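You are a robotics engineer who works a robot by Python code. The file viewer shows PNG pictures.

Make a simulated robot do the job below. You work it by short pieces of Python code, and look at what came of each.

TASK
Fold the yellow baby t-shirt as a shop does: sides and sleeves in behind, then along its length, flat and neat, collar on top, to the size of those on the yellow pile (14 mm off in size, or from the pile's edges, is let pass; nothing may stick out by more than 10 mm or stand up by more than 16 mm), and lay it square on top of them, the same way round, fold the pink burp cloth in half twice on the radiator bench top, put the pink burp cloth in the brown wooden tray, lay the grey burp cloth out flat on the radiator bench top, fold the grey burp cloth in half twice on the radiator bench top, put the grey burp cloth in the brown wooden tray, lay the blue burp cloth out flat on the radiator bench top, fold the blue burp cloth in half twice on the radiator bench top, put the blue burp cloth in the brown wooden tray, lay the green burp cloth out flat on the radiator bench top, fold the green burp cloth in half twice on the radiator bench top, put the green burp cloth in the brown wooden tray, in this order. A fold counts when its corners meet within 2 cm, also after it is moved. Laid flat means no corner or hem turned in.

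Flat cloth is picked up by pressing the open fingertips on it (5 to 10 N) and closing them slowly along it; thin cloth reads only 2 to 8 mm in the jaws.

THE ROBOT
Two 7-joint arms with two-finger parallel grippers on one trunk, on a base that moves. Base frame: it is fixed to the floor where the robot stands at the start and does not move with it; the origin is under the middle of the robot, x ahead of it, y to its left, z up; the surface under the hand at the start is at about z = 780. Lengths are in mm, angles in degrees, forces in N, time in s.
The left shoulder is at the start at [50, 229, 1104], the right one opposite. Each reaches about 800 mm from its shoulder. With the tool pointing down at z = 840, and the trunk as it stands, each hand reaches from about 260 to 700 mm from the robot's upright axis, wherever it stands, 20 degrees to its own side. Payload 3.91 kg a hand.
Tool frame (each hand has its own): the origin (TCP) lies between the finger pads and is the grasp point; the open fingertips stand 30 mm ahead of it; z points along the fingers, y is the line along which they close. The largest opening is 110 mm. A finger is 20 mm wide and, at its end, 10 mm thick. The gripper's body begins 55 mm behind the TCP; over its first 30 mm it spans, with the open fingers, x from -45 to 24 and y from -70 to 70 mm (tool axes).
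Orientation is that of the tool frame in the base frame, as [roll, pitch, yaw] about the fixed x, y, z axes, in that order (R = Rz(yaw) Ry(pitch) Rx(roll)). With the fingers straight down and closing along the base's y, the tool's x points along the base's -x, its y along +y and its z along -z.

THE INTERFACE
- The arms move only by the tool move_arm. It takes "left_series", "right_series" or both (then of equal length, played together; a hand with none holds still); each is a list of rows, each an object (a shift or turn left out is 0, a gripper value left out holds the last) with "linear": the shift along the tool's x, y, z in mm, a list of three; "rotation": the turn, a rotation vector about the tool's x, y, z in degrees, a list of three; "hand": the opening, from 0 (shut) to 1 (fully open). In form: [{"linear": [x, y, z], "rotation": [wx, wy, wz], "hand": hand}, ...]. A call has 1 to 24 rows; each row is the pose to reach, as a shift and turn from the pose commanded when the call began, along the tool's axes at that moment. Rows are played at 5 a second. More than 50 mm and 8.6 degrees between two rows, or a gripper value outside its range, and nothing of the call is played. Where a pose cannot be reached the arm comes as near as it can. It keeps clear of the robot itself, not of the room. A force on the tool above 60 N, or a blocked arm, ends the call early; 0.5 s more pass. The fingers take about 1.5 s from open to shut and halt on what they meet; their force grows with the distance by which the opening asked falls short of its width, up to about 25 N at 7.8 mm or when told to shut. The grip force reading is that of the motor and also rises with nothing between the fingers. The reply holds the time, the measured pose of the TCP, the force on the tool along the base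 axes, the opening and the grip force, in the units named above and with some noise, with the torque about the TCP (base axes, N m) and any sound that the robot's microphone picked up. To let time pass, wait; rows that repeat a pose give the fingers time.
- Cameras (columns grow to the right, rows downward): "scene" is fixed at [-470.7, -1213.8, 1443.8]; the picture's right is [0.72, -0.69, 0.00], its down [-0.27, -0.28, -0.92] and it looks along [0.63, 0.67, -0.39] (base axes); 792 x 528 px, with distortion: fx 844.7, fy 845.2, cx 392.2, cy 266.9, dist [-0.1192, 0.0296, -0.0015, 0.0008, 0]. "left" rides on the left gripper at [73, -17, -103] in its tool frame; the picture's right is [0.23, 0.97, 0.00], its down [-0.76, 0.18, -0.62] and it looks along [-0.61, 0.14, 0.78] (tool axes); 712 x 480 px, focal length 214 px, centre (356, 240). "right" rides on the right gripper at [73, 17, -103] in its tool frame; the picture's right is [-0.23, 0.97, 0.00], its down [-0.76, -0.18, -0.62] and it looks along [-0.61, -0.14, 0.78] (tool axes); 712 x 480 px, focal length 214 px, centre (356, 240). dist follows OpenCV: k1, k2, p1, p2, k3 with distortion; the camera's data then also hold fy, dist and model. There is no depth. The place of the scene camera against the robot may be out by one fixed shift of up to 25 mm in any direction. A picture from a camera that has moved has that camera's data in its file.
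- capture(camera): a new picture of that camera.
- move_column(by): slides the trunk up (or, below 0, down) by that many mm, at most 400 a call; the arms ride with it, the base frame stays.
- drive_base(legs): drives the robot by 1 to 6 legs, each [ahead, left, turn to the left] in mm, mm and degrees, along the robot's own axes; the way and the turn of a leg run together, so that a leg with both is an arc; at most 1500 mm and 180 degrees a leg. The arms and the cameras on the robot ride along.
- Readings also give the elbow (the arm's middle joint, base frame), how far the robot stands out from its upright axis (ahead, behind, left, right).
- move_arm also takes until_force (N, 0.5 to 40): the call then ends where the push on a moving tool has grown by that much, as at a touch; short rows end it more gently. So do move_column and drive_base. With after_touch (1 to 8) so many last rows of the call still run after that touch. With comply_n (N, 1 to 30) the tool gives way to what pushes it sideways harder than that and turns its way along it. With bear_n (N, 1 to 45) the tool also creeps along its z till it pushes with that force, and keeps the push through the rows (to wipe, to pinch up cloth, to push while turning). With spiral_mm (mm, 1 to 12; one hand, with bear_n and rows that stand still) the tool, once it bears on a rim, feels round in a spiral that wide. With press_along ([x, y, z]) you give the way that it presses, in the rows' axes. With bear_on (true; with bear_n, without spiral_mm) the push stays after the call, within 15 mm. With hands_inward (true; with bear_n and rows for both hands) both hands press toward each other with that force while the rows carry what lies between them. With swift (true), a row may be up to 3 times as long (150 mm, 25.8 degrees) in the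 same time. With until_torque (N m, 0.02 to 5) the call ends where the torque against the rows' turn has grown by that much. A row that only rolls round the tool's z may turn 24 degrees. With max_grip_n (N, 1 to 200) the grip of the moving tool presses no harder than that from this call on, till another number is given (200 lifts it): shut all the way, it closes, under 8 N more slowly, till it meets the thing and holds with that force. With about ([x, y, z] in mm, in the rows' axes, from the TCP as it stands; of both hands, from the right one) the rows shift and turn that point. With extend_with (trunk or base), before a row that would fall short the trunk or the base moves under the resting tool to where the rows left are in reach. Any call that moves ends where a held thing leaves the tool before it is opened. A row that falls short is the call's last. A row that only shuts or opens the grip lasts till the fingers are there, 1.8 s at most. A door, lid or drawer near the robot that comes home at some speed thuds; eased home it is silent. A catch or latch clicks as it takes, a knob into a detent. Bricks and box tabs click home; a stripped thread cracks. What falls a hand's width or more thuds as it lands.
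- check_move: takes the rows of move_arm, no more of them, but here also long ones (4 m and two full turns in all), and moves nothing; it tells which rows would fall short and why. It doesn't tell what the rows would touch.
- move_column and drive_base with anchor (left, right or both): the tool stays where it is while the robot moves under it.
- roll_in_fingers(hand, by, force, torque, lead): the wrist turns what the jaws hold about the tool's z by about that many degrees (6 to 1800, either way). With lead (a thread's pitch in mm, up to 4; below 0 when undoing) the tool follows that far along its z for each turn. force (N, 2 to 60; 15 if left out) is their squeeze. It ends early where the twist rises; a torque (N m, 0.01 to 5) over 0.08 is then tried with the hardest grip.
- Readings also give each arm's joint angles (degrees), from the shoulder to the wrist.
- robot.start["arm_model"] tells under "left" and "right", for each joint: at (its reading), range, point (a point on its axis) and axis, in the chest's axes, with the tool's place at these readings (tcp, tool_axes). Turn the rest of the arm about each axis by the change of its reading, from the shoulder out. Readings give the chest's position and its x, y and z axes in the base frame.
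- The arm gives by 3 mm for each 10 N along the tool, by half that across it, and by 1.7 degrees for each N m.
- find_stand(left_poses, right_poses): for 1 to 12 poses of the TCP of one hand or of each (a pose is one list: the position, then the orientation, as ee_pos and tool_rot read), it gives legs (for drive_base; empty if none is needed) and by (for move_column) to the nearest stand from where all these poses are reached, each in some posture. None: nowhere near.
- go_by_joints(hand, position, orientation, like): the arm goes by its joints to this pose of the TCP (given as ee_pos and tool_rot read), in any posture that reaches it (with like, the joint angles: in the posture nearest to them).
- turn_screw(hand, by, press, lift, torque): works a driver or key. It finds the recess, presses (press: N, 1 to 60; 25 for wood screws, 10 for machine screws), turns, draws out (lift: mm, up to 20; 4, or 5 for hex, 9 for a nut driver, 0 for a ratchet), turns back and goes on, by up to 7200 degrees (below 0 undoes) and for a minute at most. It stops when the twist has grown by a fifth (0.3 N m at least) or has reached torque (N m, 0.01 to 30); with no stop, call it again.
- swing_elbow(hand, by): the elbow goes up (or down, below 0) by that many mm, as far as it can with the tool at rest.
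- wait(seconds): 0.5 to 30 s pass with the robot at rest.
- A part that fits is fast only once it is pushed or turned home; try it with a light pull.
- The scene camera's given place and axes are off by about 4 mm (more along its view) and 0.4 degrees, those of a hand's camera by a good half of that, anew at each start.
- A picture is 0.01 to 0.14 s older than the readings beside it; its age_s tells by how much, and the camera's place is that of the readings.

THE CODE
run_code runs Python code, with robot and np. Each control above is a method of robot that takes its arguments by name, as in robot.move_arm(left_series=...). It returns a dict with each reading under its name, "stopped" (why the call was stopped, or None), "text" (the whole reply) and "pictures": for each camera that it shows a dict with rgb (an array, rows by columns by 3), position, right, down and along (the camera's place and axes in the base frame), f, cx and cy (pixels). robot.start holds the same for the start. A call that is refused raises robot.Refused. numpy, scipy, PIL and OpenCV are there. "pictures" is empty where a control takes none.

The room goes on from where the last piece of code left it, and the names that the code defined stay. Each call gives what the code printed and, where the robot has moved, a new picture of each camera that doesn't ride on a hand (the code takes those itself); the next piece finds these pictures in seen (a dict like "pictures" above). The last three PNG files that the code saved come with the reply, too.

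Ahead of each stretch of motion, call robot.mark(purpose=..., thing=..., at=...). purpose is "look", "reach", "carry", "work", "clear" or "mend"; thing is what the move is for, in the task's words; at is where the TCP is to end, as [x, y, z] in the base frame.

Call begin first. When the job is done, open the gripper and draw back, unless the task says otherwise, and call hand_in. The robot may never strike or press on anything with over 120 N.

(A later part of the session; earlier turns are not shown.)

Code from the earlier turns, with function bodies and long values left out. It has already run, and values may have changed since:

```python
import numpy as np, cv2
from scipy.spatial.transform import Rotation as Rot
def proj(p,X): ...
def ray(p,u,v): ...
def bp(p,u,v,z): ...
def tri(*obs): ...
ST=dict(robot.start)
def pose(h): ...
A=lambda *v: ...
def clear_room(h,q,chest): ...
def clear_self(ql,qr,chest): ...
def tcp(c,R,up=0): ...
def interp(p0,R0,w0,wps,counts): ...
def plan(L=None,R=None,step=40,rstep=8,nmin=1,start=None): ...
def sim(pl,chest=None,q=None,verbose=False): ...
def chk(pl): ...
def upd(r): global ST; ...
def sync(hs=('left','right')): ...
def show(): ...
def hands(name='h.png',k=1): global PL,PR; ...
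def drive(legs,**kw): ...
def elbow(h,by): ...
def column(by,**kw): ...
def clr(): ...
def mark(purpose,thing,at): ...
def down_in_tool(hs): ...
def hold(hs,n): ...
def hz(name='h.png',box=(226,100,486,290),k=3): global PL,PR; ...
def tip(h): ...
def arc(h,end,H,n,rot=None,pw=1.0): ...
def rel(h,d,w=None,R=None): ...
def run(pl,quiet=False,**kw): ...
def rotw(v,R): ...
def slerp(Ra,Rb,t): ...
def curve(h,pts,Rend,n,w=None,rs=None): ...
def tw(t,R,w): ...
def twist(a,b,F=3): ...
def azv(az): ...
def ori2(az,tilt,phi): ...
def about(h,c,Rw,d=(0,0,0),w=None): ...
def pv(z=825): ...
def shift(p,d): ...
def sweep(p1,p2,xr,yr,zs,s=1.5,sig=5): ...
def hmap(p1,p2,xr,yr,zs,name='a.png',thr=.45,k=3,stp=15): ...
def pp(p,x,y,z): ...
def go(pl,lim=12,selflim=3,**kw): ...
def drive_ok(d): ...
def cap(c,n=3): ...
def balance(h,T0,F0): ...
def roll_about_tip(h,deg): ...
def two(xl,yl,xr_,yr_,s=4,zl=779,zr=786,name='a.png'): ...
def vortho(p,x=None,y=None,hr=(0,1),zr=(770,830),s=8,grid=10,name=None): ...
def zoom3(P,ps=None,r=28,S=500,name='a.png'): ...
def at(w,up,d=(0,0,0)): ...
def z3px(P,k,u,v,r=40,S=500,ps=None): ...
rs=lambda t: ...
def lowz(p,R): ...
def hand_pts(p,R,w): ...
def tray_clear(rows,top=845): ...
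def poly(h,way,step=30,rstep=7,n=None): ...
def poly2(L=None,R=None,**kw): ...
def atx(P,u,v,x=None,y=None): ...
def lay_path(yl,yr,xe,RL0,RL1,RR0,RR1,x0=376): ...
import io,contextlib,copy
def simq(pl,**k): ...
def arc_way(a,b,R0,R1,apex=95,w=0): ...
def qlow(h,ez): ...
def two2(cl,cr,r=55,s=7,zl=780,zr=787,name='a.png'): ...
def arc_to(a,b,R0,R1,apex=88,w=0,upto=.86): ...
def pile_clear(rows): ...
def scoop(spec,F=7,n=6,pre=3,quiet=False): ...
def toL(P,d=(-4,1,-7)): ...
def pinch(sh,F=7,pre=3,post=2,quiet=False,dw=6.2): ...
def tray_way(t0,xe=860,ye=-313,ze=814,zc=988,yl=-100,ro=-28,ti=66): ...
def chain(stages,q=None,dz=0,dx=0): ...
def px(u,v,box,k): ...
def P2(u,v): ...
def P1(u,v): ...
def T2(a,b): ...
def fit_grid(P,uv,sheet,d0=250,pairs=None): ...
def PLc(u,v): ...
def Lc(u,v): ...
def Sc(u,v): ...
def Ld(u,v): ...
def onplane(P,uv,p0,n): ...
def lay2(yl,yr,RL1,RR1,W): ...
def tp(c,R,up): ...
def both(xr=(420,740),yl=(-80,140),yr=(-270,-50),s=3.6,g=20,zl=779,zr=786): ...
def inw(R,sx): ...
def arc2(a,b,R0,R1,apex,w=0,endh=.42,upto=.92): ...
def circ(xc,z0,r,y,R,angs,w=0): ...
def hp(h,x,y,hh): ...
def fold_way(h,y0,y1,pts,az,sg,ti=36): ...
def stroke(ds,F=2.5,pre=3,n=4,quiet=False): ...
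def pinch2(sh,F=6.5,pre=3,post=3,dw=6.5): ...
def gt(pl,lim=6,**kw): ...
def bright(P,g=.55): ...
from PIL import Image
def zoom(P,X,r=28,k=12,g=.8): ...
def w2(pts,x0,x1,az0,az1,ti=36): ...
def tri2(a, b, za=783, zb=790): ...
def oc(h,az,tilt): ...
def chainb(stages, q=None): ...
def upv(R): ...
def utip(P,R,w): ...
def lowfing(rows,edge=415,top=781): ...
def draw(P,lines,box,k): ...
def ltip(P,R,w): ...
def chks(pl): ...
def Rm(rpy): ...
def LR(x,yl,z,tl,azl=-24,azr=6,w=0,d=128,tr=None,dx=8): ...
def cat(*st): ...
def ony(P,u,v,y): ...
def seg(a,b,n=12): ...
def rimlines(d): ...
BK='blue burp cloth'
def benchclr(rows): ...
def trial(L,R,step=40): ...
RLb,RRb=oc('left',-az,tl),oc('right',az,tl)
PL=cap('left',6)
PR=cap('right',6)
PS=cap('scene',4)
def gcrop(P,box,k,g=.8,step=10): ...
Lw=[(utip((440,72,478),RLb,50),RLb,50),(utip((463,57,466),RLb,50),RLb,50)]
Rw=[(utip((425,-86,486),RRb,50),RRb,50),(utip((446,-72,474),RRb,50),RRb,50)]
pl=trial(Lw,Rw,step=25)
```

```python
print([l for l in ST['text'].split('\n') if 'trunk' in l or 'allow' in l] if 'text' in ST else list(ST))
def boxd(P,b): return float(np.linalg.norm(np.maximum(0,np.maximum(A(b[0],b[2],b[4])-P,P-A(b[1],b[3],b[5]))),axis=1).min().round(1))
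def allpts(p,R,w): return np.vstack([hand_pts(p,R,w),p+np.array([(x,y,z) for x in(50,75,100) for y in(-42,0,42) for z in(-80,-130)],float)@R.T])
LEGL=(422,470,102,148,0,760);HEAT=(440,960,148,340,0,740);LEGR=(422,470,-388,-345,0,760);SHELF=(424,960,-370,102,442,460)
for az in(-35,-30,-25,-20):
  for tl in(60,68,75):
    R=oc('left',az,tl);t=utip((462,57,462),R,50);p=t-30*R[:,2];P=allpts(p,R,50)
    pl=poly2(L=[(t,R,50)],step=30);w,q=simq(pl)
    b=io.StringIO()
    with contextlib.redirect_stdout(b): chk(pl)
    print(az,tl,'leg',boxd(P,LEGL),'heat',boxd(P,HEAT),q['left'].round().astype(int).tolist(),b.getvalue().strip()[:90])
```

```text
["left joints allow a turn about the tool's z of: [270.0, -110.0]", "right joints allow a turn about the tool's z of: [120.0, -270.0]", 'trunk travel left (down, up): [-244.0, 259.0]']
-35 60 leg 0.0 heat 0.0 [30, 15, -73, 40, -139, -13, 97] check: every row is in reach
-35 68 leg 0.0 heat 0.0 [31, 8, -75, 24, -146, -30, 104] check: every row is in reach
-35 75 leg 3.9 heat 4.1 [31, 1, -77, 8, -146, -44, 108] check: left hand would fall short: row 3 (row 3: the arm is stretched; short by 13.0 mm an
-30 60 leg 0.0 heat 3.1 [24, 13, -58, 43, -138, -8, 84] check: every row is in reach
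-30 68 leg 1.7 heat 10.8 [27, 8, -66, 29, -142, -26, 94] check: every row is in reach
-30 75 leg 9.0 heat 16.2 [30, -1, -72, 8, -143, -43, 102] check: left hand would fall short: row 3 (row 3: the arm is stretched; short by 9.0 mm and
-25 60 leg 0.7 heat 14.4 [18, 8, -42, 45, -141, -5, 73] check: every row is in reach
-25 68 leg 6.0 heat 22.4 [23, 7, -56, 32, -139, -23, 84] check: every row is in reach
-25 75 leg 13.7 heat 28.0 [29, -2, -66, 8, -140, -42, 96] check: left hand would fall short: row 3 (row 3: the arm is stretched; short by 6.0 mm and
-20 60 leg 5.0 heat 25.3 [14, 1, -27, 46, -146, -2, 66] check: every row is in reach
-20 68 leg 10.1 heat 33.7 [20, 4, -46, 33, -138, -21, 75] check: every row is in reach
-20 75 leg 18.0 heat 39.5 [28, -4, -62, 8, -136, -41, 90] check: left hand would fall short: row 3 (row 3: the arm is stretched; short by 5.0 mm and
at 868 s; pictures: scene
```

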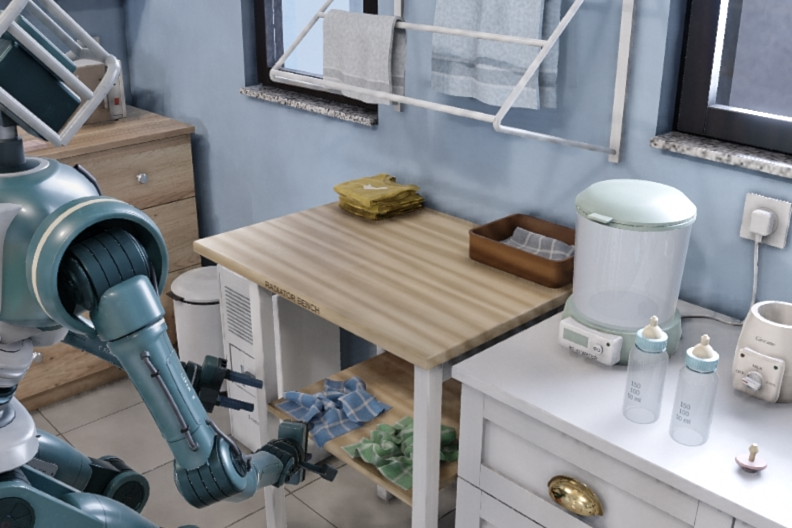

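```python
def ck(pl):
    b=io.StringIO()
    with contextlib.redirect_stdout(b): chk(pl)
    return b.getvalue().strip()[7:330]
for az,tl in((-24,70),(-20,70),(-15,70),(-10,70),(-20,72)):
    R=oc('left',az,tl);way=[(utip((440,72,478),R,50),R,50),(utip((462,62,462),R,50),R,50),(utip((428,66,460),R,50),R,50),(ltip((428,72,436),R,44),R,44),(A(416,74,462),R,0),(A(380,74,480),R,0)]
    pl=poly2(L=way,step=30);w,q=simq(pl)
    print(az,tl,'leg',min(boxd(allpts(*r),LEGL) for r in pl['left']),q['left'].round().astype(int).tolist(),ck(pl))
for az,tl in((35,68),(25,70),(15,70)):
    R=oc('right',az,tl);way=[(utip((425,-86,486),R,50),R,50),(utip((446,-76,466),R,50),R,50),(utip((430,-76,466),R,50),R,50),(ltip((430,-80,442),R,44),R,44),(A(418,-82,468),R,0),(A(380,-82,486),R,0)]
    pl=poly2(R=way,step=30);w,q=simq(pl)
    print(az,tl,q['right'].round().astype(int).tolist(),ck(pl))
print([ (j['range']) for j in robot.start['arm_model']['left']['joints']] if 'joints' in robot.start['arm_model']['left'] else robot.start['arm_model']['left'])
```

```text
-24 70 leg 10.0 [0, 14, -35, 68, -139, -11, 65] every row is in reach
-20 70 leg 11.1 [-3, 9, -29, 68, -139, -10, 59] every row is in reach
-15 70 leg 11.6 [-5, 3, -22, 68, -141, -10, 55] every row is in reach
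-10 70 leg 11.6 [-7, -3, -16, 67, -142, -11, 50] every row is in reach
-20 72 leg 11.0 [-1, 11, -33, 66, -137, -15, 61] every row is in reach
35 68 [9, 21, -50, 68, -140, -9, 75] every row is in reach
25 70 [0, 11, -34, 68, -138, -9, 60] every row is in reach
15 70 [-6, -1, -20, 68, -141, -9, 50] every row is in reach
{'at': [123.27, 30.41, -95.25, 98.44, -59.73, 97.59, -110.73], 'range': [[-66.0, 170.0], [-23.0, 147.0], [-147.0, 147.0], [2.0, 144.0], [-164.0, 164.0], [-115.0, 115.0], [-172.0, 172.0]], 'point': [[50.0, 164.6, 0.0], [50.0, 229.0, 0.0], [117.1, 276.1, 44.0], [283.0, 368.7, 150.7], [333.2, 287.5, 173.0], [406.8, 99.1, 199.1], [406.6, 99.2, 144.1]], 'axis': [[0.0, -1.0, 0.0], [-0.5486, 0.0, 0.8361], [-0.7211, -0.5061, -0.4732], [0.5076, 0.0789, -0.858], [-0.3606, 0.9238, -0.1284], [0.9317, 0.3633, -0.0029], [0.004, -0.0024, 1.0]], 'slides': [False, False, False, False, False, False, False], 'tcp': [406.0, 99.5, 9.1], 'tool_axes': [[-0.9999, -0.01, 0.004], [-0.01, 0.9999, 0.0024], [-0.004, 0.0024, -1.0]]}
at 868 s; pictures: scene
```

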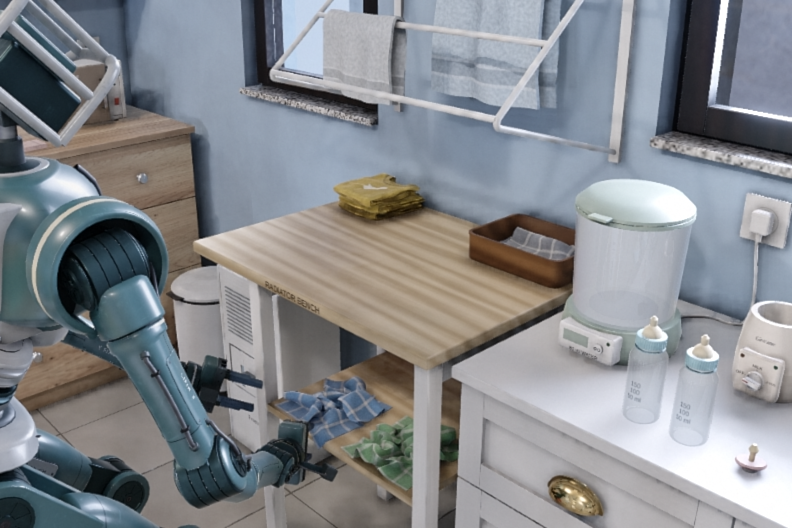

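```python
RLb=oc('left',-22,70);RRb=oc('right',18,70);RLm=oc('left',-27,69);RRm=oc('right',25,69)
Lw=[(utip((420,80,474),RLm,56),RLm,56),(utip((460,66,466),RLb,56),RLb,56)]
Rw=[(utip((410,-90,486),RRm,56),RRm,56),(utip((446,-78,478),RRb,56),RRb,56)]
pl=trial(Lw,Rw,step=25)
print('leg',min(boxd(allpts(*r),LEGL) for r in pl['left']),'shelfL',[boxd(allpts(*r),(422,960,-370,102,436,456)) for r in pl['left']],'shelfR',[boxd(allpts(*r),(424,960,-370,102,448,468)) for r in pl['right']])
mark('reach',BK,pl['left'][-1][0]);go(pl)
PL=cap('left');PR=cap('right');PS=cap('scene')
Image.fromarray(np.hstack([gcrop(PL,(270,90,450,290),4.5,.8),gcrop(PR,(262,90,442,290),4.5,.8)])).save('a.png')
```

```text
4 {'left': (559, 'upper', 'lstrut'), 'lefterr': 0.0, 'right': (465, 'cam', 'steril'), 'righterr': 0.0, 'self': (114, 'fing', 'fing')} {'left': [22, 6, -53, 31, -138, -26, 81], 'right': [14, 3, -39, 42, -135, -20, 64]} [(5.0, 'shelf', 3), (10.5, 'shelf', 3)]
    check: every row is in reach
leg 9.2 shelfL [26.5, 18.5, 12.5, 10.0] shelfR [33.9, 19.7, 12.2, 10.0]
{'left': (559, 'upper', 'lstrut'), 'right': (465, 'cam', 'steril'), 'self': (114, 'fing', 'fing')}
  reply: ['stops so far: 1']
t 870.1 stopped None base [-100.7, -16.5, 0.8] chest [-98.0, -16.8, 1023.6]
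  left [424.7, 79.2, 450.3] [109.9, 0.3, 67.8] F [-0.2, -0.5, 0.2] w 56.0 g 0.1 elb [79.8, 228.0, 742.0] q [23, 6, -55, 30, -137, -26, 82] err [-0.3 -0.9  0.4]
  right [410.6, -90.1, 462.4] [-109.8, 0.0, -72.0] F [-0.4, -0.8, 0.4] w 56.0 g 0.0 elb [53.2, -264.0, 730.1] q [16, 6, -49, 43, -118, -24, 57] err [ 0.5 -0.4  0.5]
[(557, 'upper', 'lstrut'), (481, 'cam', 'steril')] (113, 'fing', 'fing')
at 870 s; pictures: scene, a.png
```

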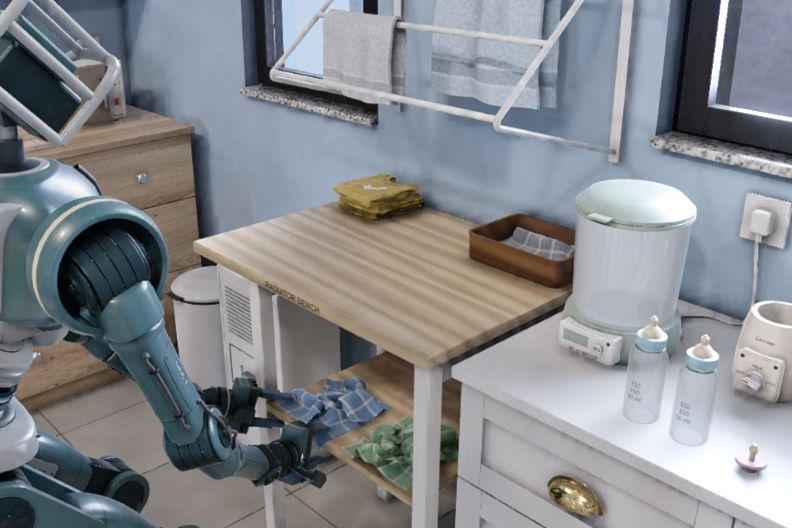

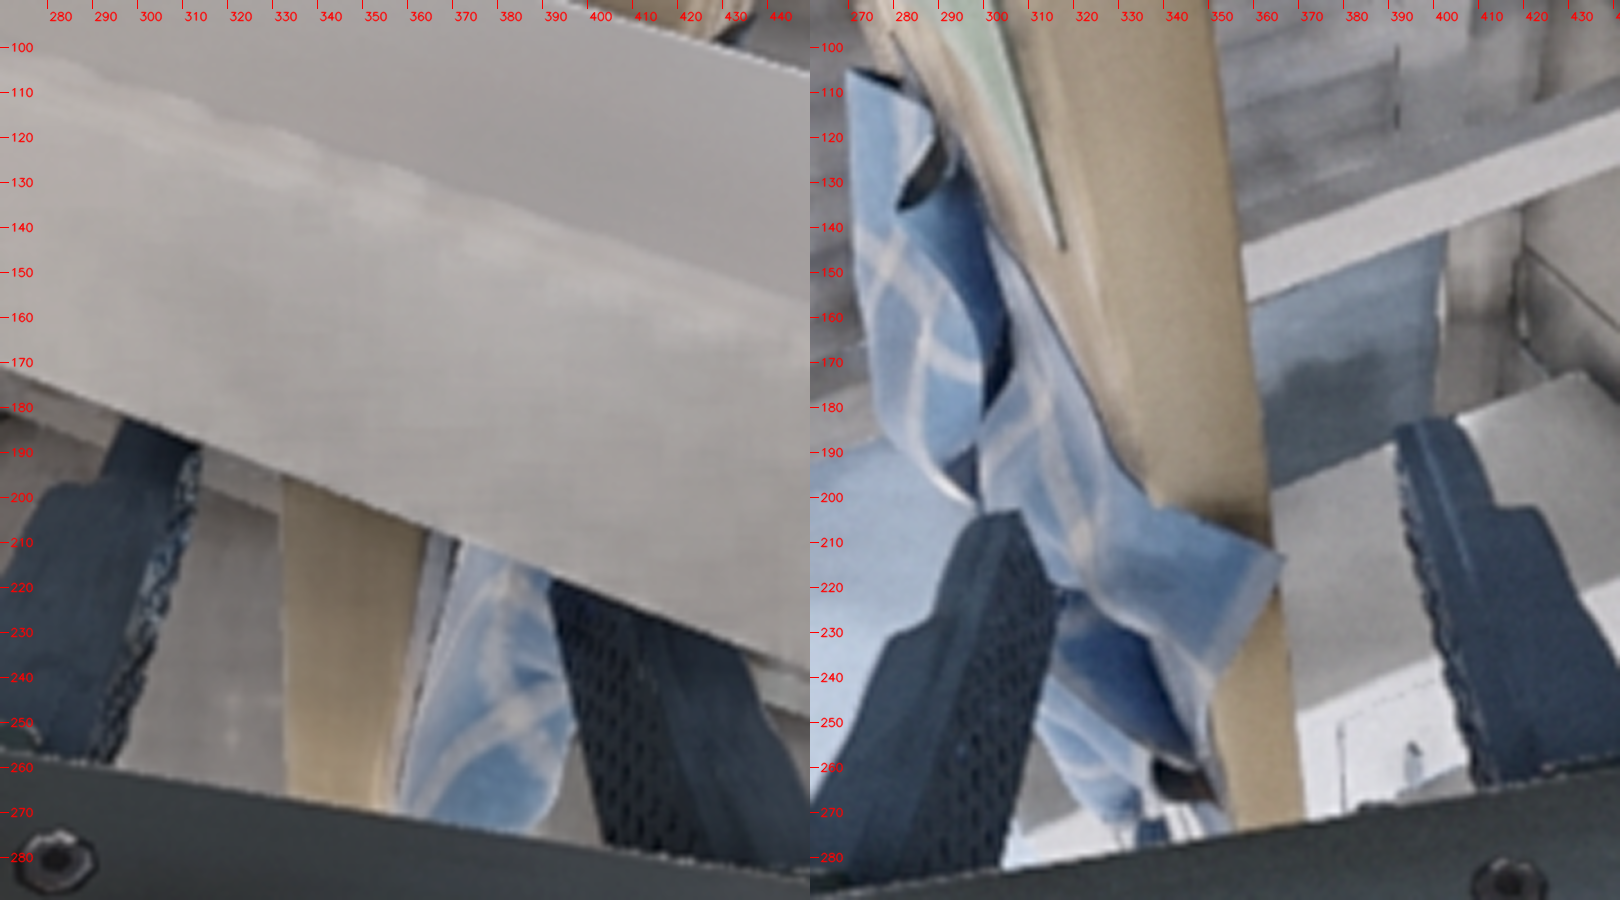

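```python
def camat(P,h,pos,rpy):
    p0,R0=pose(h);R1=Rot.from_euler('xyz',rpy,degrees=True).as_matrix();M=R1@R0.T;Q=dict(P)
    Q['position']=np.asarray(pos)+M@(np.asarray(P['position'])-p0)
    for k in('right','down','along'):Q[k]=M@np.asarray(P[k])
    return Q
PL0=camat(PL,'left',[369.2,107.8,501.8],[111.9,0.1,55.2]);PR0=camat(PR,'right',[362.2,-116.3,503.3],[-112.1,0,-55.1]);print(PL0['position'],PR0['position'],PL['position'],PR['position'])
print('NR',tri((PR0,382,158.5),(PR,367,214)),'cross',tri((PR0,361,148),(PR,338,202.5)),'green',tri((PR0,354.5,100),(PR,318,145)),'n1',tri((PR0,360,181),(PR,350,241)),'rx',tri((PR0,336,152),(PR,322,214)))
def plane(P,a,b):
    o,d1=ray(P,*a);_,d2=ray(P,*b);n=np.cross(d1,d2);return o,n/np.linalg.norm(n)
def edge2(p1,p2,y):
    M=np.array([[p1[1][0],p1[1][2]],[p2[1][0],p2[1][2]]]);b=[p[1]@p[0]-p[1][1]*y for p in(p1,p2)];return np.linalg.solve(M,b).round(1)
print('L top edge',[edge2(plane(PL0,(326,140),(339,215)),plane(PL,(362,208),(356,268)),y) for y in(90,40)])
print('L bot edge',[edge2(plane(PL0,(307,134),(334,224)),plane(PL,(331.5,196),(333.5,265)),y) for y in(90,40)])
print('R top edge',[edge2(plane(PR0,(361,148),(355,230)),plane(PR,(335,190),(352,270)),y) for y in(-110,-60)])
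print('R bot edge',[edge2(plane(PR0,(397,25),(364,225)),plane(PR,(351.5,95),(372,272)),y) for y in(-110,-60)])
```

```text
[325.51760759 225.2442994  525.4064615 ] [ 319.58313928 -233.91784201  523.75250646] [355.765   184.6345  470.05125] [ 334.92956 -190.47772  478.73268]
NR (array([420.1, -88.3, 448.4]), [0.4, 0.4]) cross (array([431.8, -95.1, 462.6]), [0.3, 0.3]) green (array([ 444.2, -127.6,  463.2]), [0.2, 0.2]) n1 (array([432.5, -48.9, 461.1]), [0.2, 0.2]) rx (array([465.1, -58.5, 472.6]), [2.0, 2.0])
L top edge [array([421.2, 453.6]), array([411.9, 459.1])]
L bot edge [array([426., 434.]), array([425.2, 434.8])]
R top edge [array([431.8, 462.4]), array([428.5, 464.8])]
R bot edge [array([436.5, 443.9]), array([437.5, 443.7])]
at 870 s; pictures: none, as the robot has not moved
```

```python
mark('work',BK,utip((427,69,456),RLb,56)-30*RLb[:,2])
pl=poly2(L=[(utip((461,66,458),RLb,56),RLb,56)],R=[(utip((448,-79,467),RRb,56),RRb,56)],step=8);run(pl,quiet=True)
stroke({'left':(-34,3,0),'right':(-11,0,0)},F=4,pre=4,n=6)
for h in('left','right'):
    p,R=pose(h);print(h,'upper edge',(p+30*R[:,2]+28*upv(R)).round(1))
PL1,PR1=PL,PR
PL=cap('left');PR=cap('right');PS=cap('scene')
Image.fromarray(np.hstack([gcrop(PL,(270,90,450,290),4.5,.8),gcrop(PR,(262,90,442,290),4.5,.8)])).save('a.png')
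Image.fromarray(gcrop(PS,(235,365,405,480),8,.8)).save('b.png')
```

```text
reply: ['stops so far: 1']
  reply: ['stops so far: 1']
t 873.6 stopped None base [-100.7, -16.5, 0.8] chest [-98.1, -16.9, 1023.6]
  left [404.8, 77.8, 439.0] [109.7, 0.1, 67.9] F [1.3, -0.2, 3.9] w 56.8 g 2.2 elb [70.0, 227.1, 736.8] q [21, 5, -55, 30, -136, -29, 81] err [0. 0. 0.]
  right [410.1, -88.8, 448.2] [-109.9, -0.1, -71.9] F [-0.4, -1.1, 0.6] w 56.0 g 0.0 elb [68.1, -251.0, 733.9] q [19, 4, -54, 35, -120, -28, 64] err [0. 0. 0.]
[(563, 'upper', 'lstrut'), (490, 'cam', 'steril')] (110, 'fing', 'fing')
left contact z 428.9
right contact z 438.0
left upper edge [439.7  63.6 455.2]
right upper edge [446.  -77.  464.3]
at 874 s; pictures: scene, a.png, b.png
```

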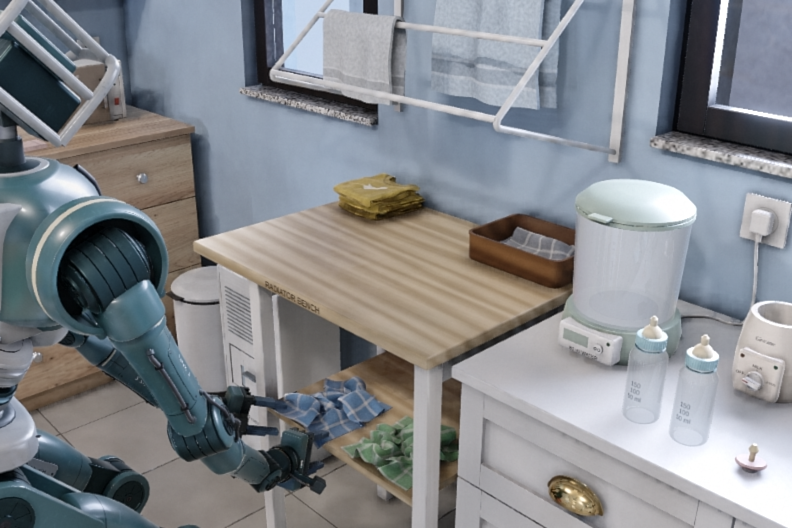

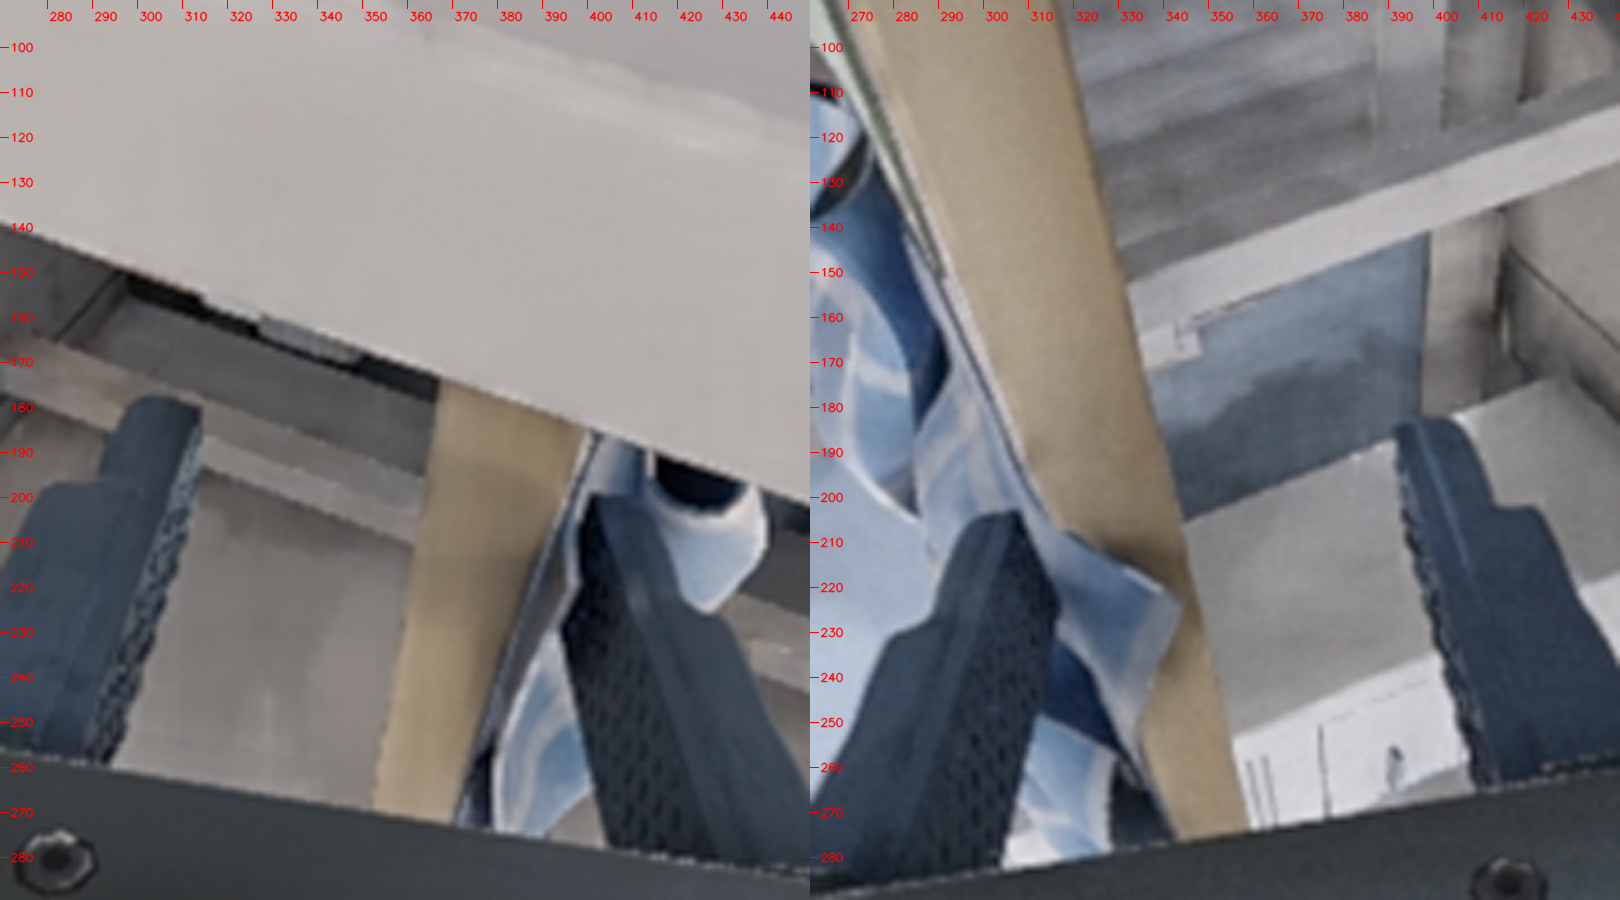

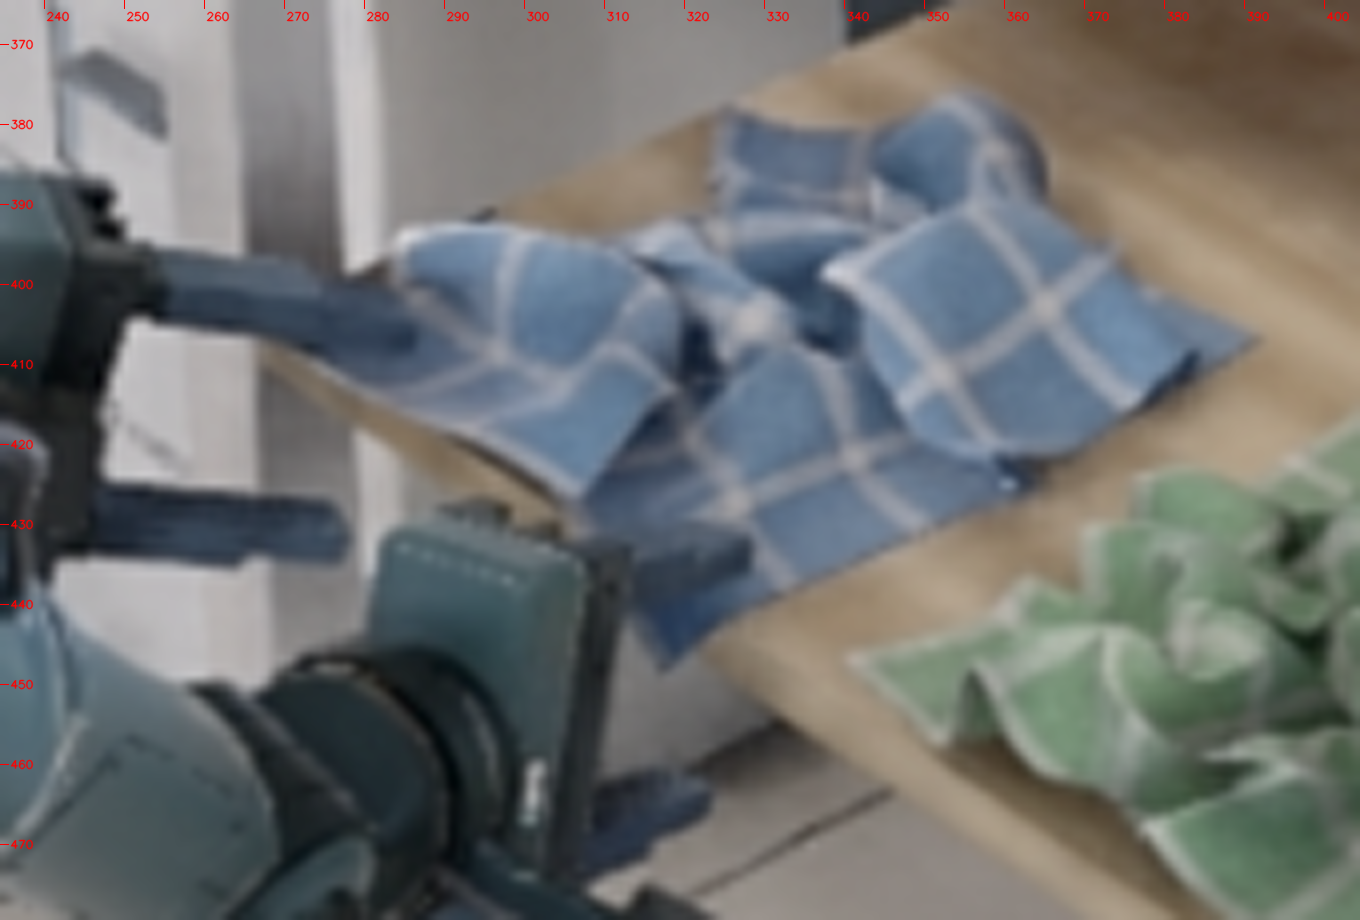

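```python
print(bp(PS,283,414,460).round(0),bp(PS,291,419,460).round(0))
mark('work',BK,utip((426,69,455),RLb,56)-30*RLb[:,2])
pl=poly2(L=[(utip((443,65,460),RLb,56),RLb,56),(utip((451,66,460),RLb,56),RLb,56),(utip((453,66,456),RLb,56),RLb,56)],step=8);run(pl,quiet=True)
stroke({'left':(-27,3,0)},F=3.5,pre=3,n=5,quiet=True)
mark('work',BK,utip((436,-78,463),RRb,56)-30*RRb[:,2])
stroke({'right':(-11,-1,0)},F=3.5,pre=4,n=3)
for h in('left','right'):
    p,R=pose(h);print(h,'upper edge',(p+30*R[:,2]+28*upv(R)).round(1))
PL=cap('left');PR=cap('right');PS=cap('scene')
Image.fromarray(np.hstack([gcrop(PL,(270,90,450,290),4.5,.8),gcrop(PR,(262,90,442,290),4.5,.8)])).save('a.png')
Image.fromarray(gcrop(PS,(235,365,405,480),8,.8)).save('b.png')
```

```text
[427.  47. 460.] [427.  20. 460.]
  reply: ['stops so far: 1']
  reply: ['stops so far: 1']
left contact z 429.1
  reply: ['stops so far: 1']
t 878.2 stopped None base [-100.7, -16.5, 0.8] chest [-98.3, -16.9, 1023.6]
  left [390.8, 83.2, 439.3] [109.8, -0.1, 68.0] F [1.0, -0.8, 3.7] w 56.8 g 1.9 elb [52.9, 241.0, 732.0] q [17, 8, -54, 36, -134, -27, 77] err [-0.2  0.1  0. ]
  right [399.7, -88.3, 446.8] [-109.6, 0.0, -72.0] F [0.5, -1.2, 4.0] w 56.5 g 1.6 elb [59.1, -254.9, 731.1] q [17, 5, -54, 37, -120, -28, 63] err [0. 0. 0.]
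[(570, 'upper', 'lstrut'), (498, 'cam', 'steril')] (115, 'fing', 'fing')
right contact z 436.7
left upper edge [425.8  69.  455.5]
right upper edge [435.5 -76.7 463.1]
at 878 s; pictures: scene, a.png, b.png
```

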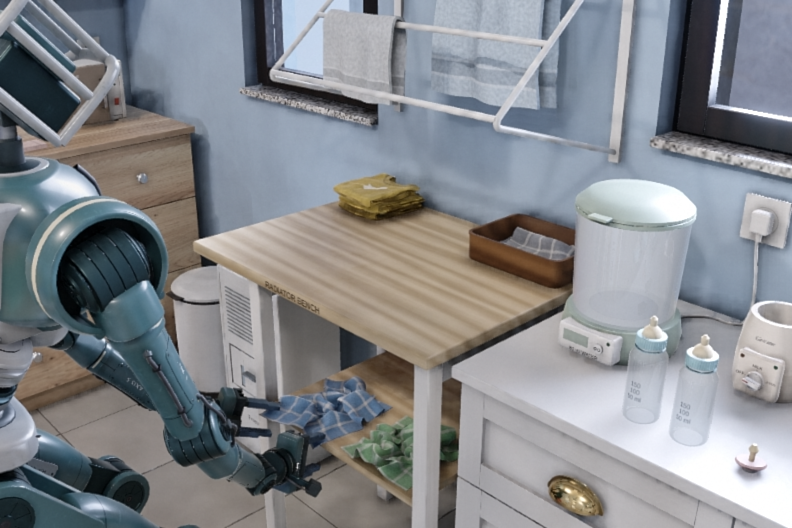

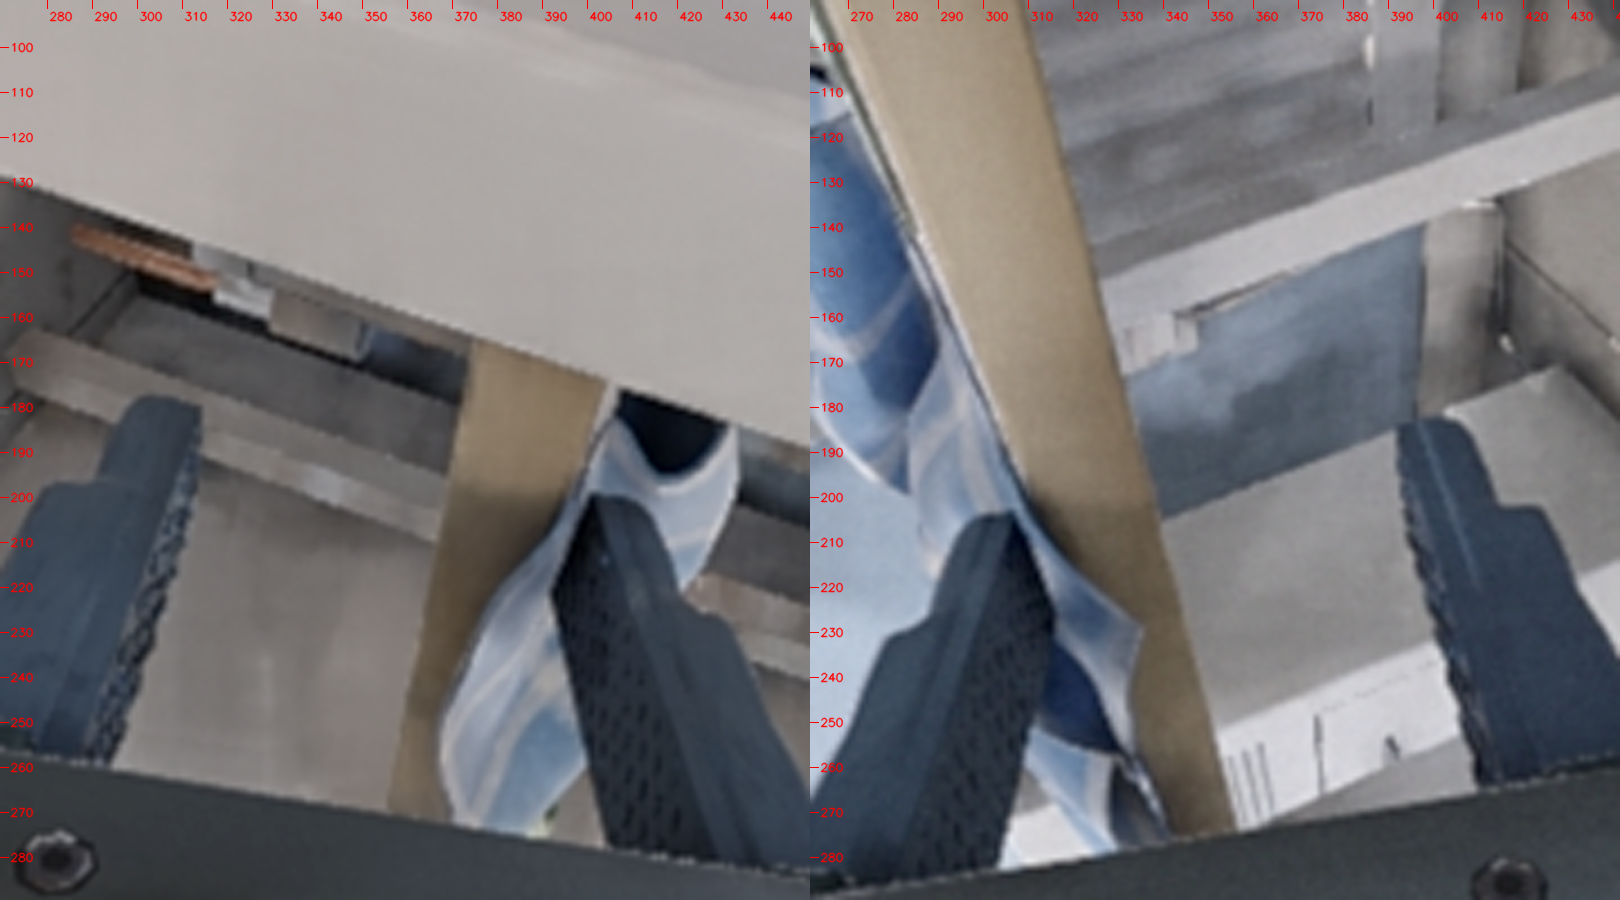

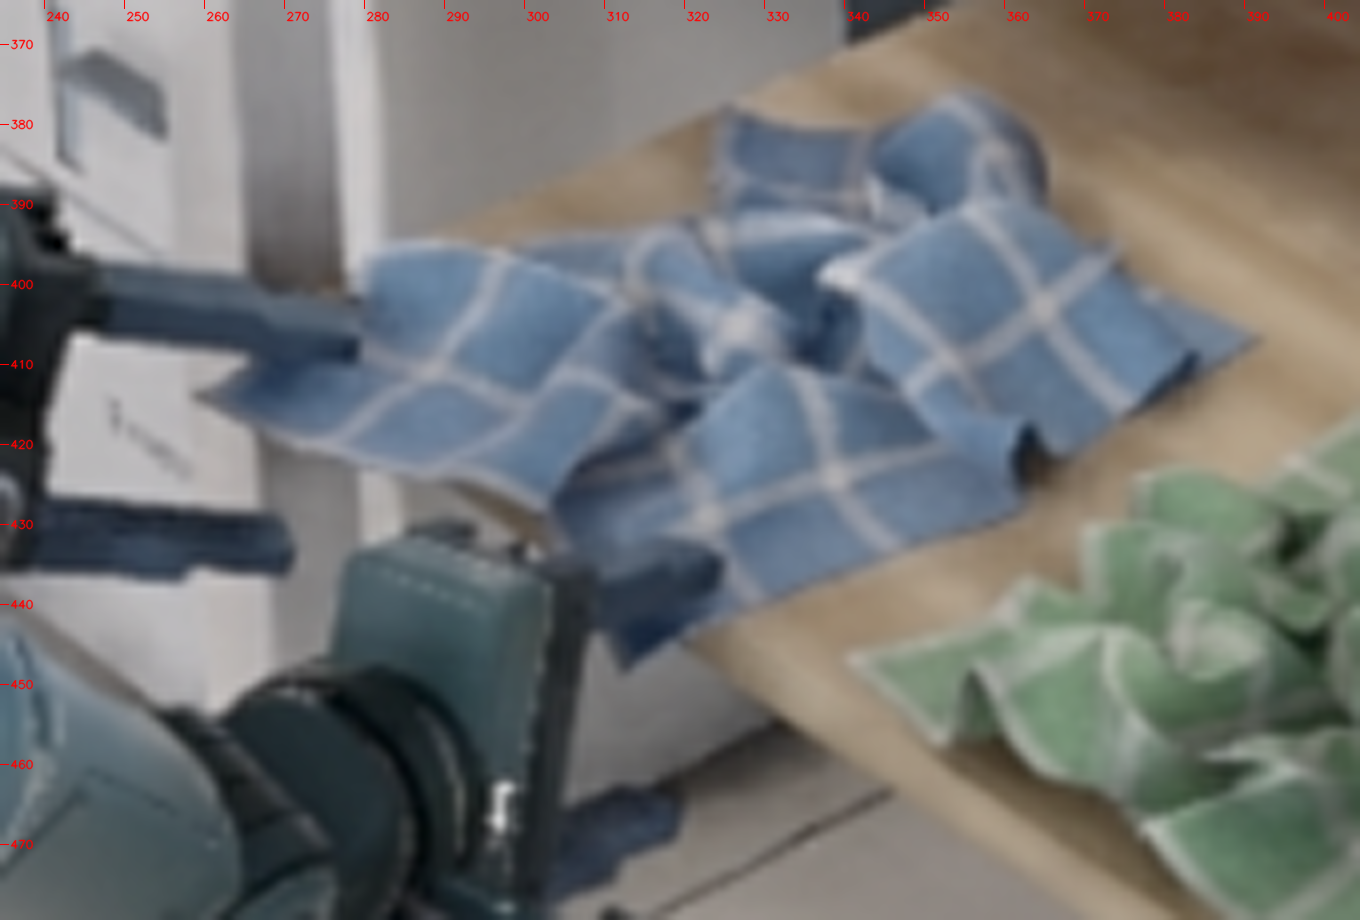

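```python
for uv in((377,224),(372,235),(368,247)): print(uv,tri((PL,*uv),(PS,258.5,414)))
print('NR',tri((PR,335.5,229),(PS,313,448.5)),' earlier',tri((PR1,367,214),(PS,319,448.5)))
print('scene pad L',proj(PS,A(425.8,69,455.5)),'R',proj(PS,A(435.5,-76.7,463.1)))
Image.fromarray(np.hstack([gcrop(PL,(350,185,420,280),10,1.),gcrop(PR,(290,185,360,280),10,1.)])).save('a.png')
for z in(443,447,451): print(z,bp(PS,258.5,414,z+4).round(0),bp(PR,335.5,229,z+6).round(0))
```

```text
(377, 224) (array([393.4,  91.8, 451.7]), [1.2, 1.2])
(372, 235) (array([389.7,  87.3, 453. ]), [3.3, 3.3])
(368, 247) (array([385.7,  82.4, 454.8]), [5.3, 5.3])
NR (array([399.1, -93.1, 455.8]), [1.7, 1.7])  earlier (array([411.7, -95.9, 451.2]), [1.3, 1.3])
scene pad L [276.61026383 411.83242629] R [322.53032991 435.23321694]
443 [399. 100. 447.] [474.  -3. 449.]
447 [395.  94. 451.] [431. -57. 453.]
451 [392.  89. 455.] [ 387. -111.  457.]
at 878 s; pictures: a.png
```

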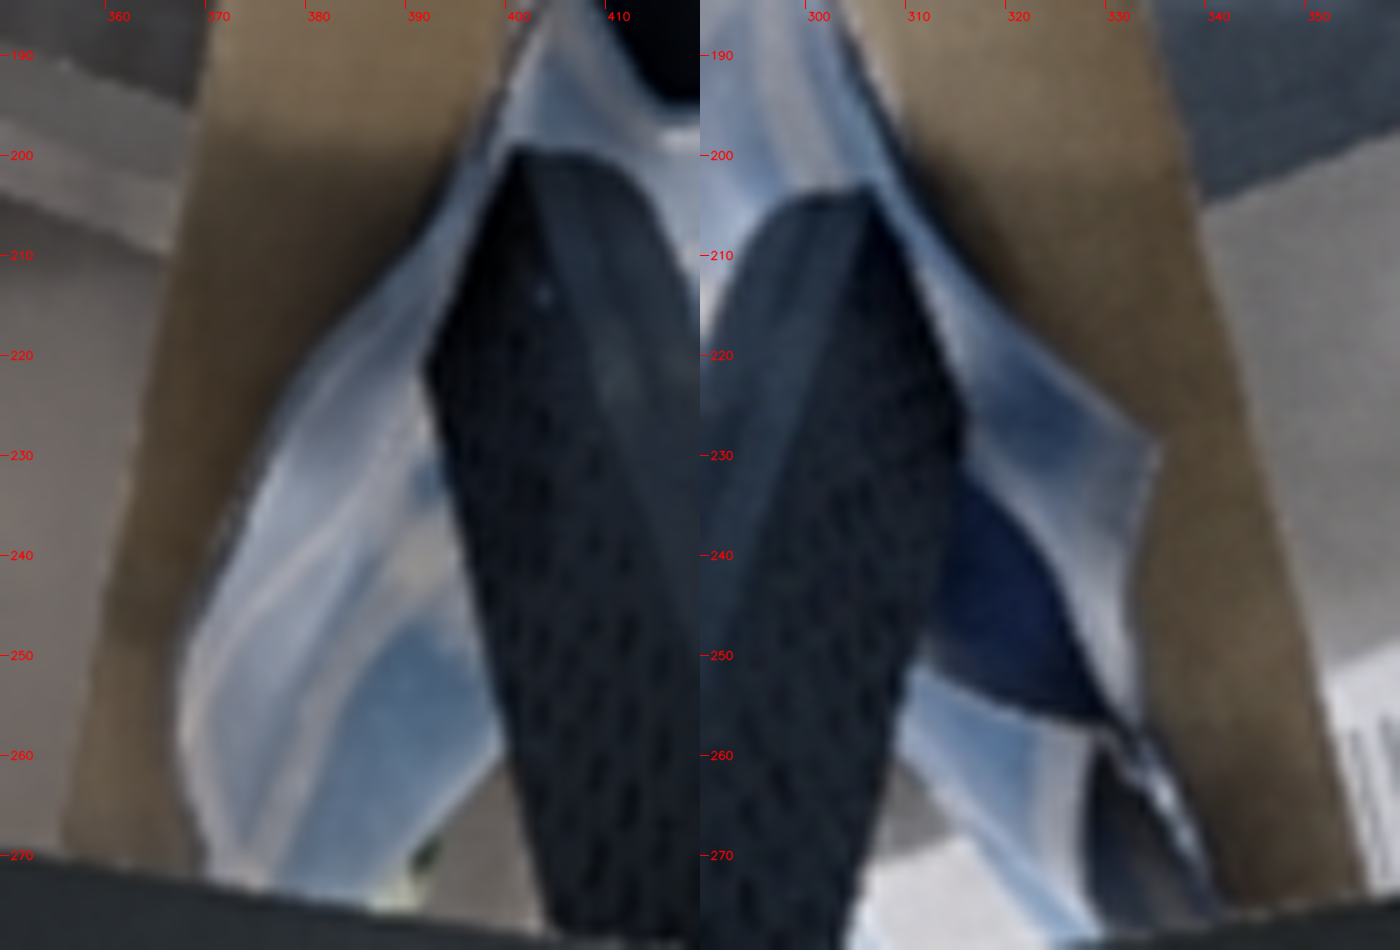

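```python
RLg=oc('left',-30,70);RRg=RRb
Lw=[(utip((417,74,461),oc('left',-27,70),48),oc('left',-27,70),48),(utip((414,76,461),RLg,20),RLg,20),(utip((414,76,456),RLg,4),RLg,4),(A(414,76,455),RLg,0)]
Rw=[(utip((427,-76,468),RRg,48),RRg,48),(utip((425,-75,468),RRg,20),RRg,20),(utip((425,-75,464),RRg,4),RRg,4),(A(425,-75,463),RRg,0)]
pl=poly2(L=Lw,R=Rw,step=12)
for h in pl: pl[h]+=[pl[h][-1]]*3
print([boxd(allpts(*r),(424,960,-370,102,434,454)) for r in pl['left']],[boxd(allpts(*r),(432,960,-370,102,444,462)) for r in pl['right']],min(boxd(allpts(*r),LEGL) for r in pl['left']))
mark('reach',BK,pl['left'][-1][0]);go(pl)
PL=cap('left');PR=cap('right');PS=cap('scene')
Image.fromarray(np.hstack([gcrop(PL,(290,120,430,290),5,.8),gcrop(PR,(282,120,422,290),5,.8)])).save('a.png')
Image.fromarray(gcrop(PS,(235,365,405,480),8,.8)).save('b.png')
```

```text
[6.3, 8.5, 9.3, 8.7, 6.5, 5.1, 5.1, 5.1, 5.1] [5.7, 7.5, 7.9, 7.1, 5.3, 4.0, 4.0, 4.0, 4.0] 16.5
{'left': (570, 'upper', 'lstrut'), 'right': (488, 'cam', 'steril'), 'self': (115, 'fing', 'fing')}
  reply: ['stops so far: 1']
t 880.5 stopped None base [-100.7, -16.5, 0.8] chest [-97.9, -16.9, 1023.4]
  left [389.0, 89.7, 464.1] [110.6, 0.0, 60.3] F [-0.3, -0.4, -0.3] w 2.0 g 25.4 elb [50.1, 290.0, 739.9] q [18, 17, -59, 50, -135, -20, 80] err [-0.6 -0.4 -1.2]
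  right [397.4, -85.0, 472.1] [-110.5, -0.1, -71.9] F [-1.0, -0.9, 0.5] w 2.8 g 6.3 elb [36.1, -277.0, 724.8] q [13, 9, -49, 52, -107, -22, 44] err [-0.8 -1.3 -1.2]
[(569, 'upper', 'lstrut'), (487, 'cam', 'steril')] (116, 'fing', 'fing')
at 881 s; pictures: scene, a.png, b.png
```

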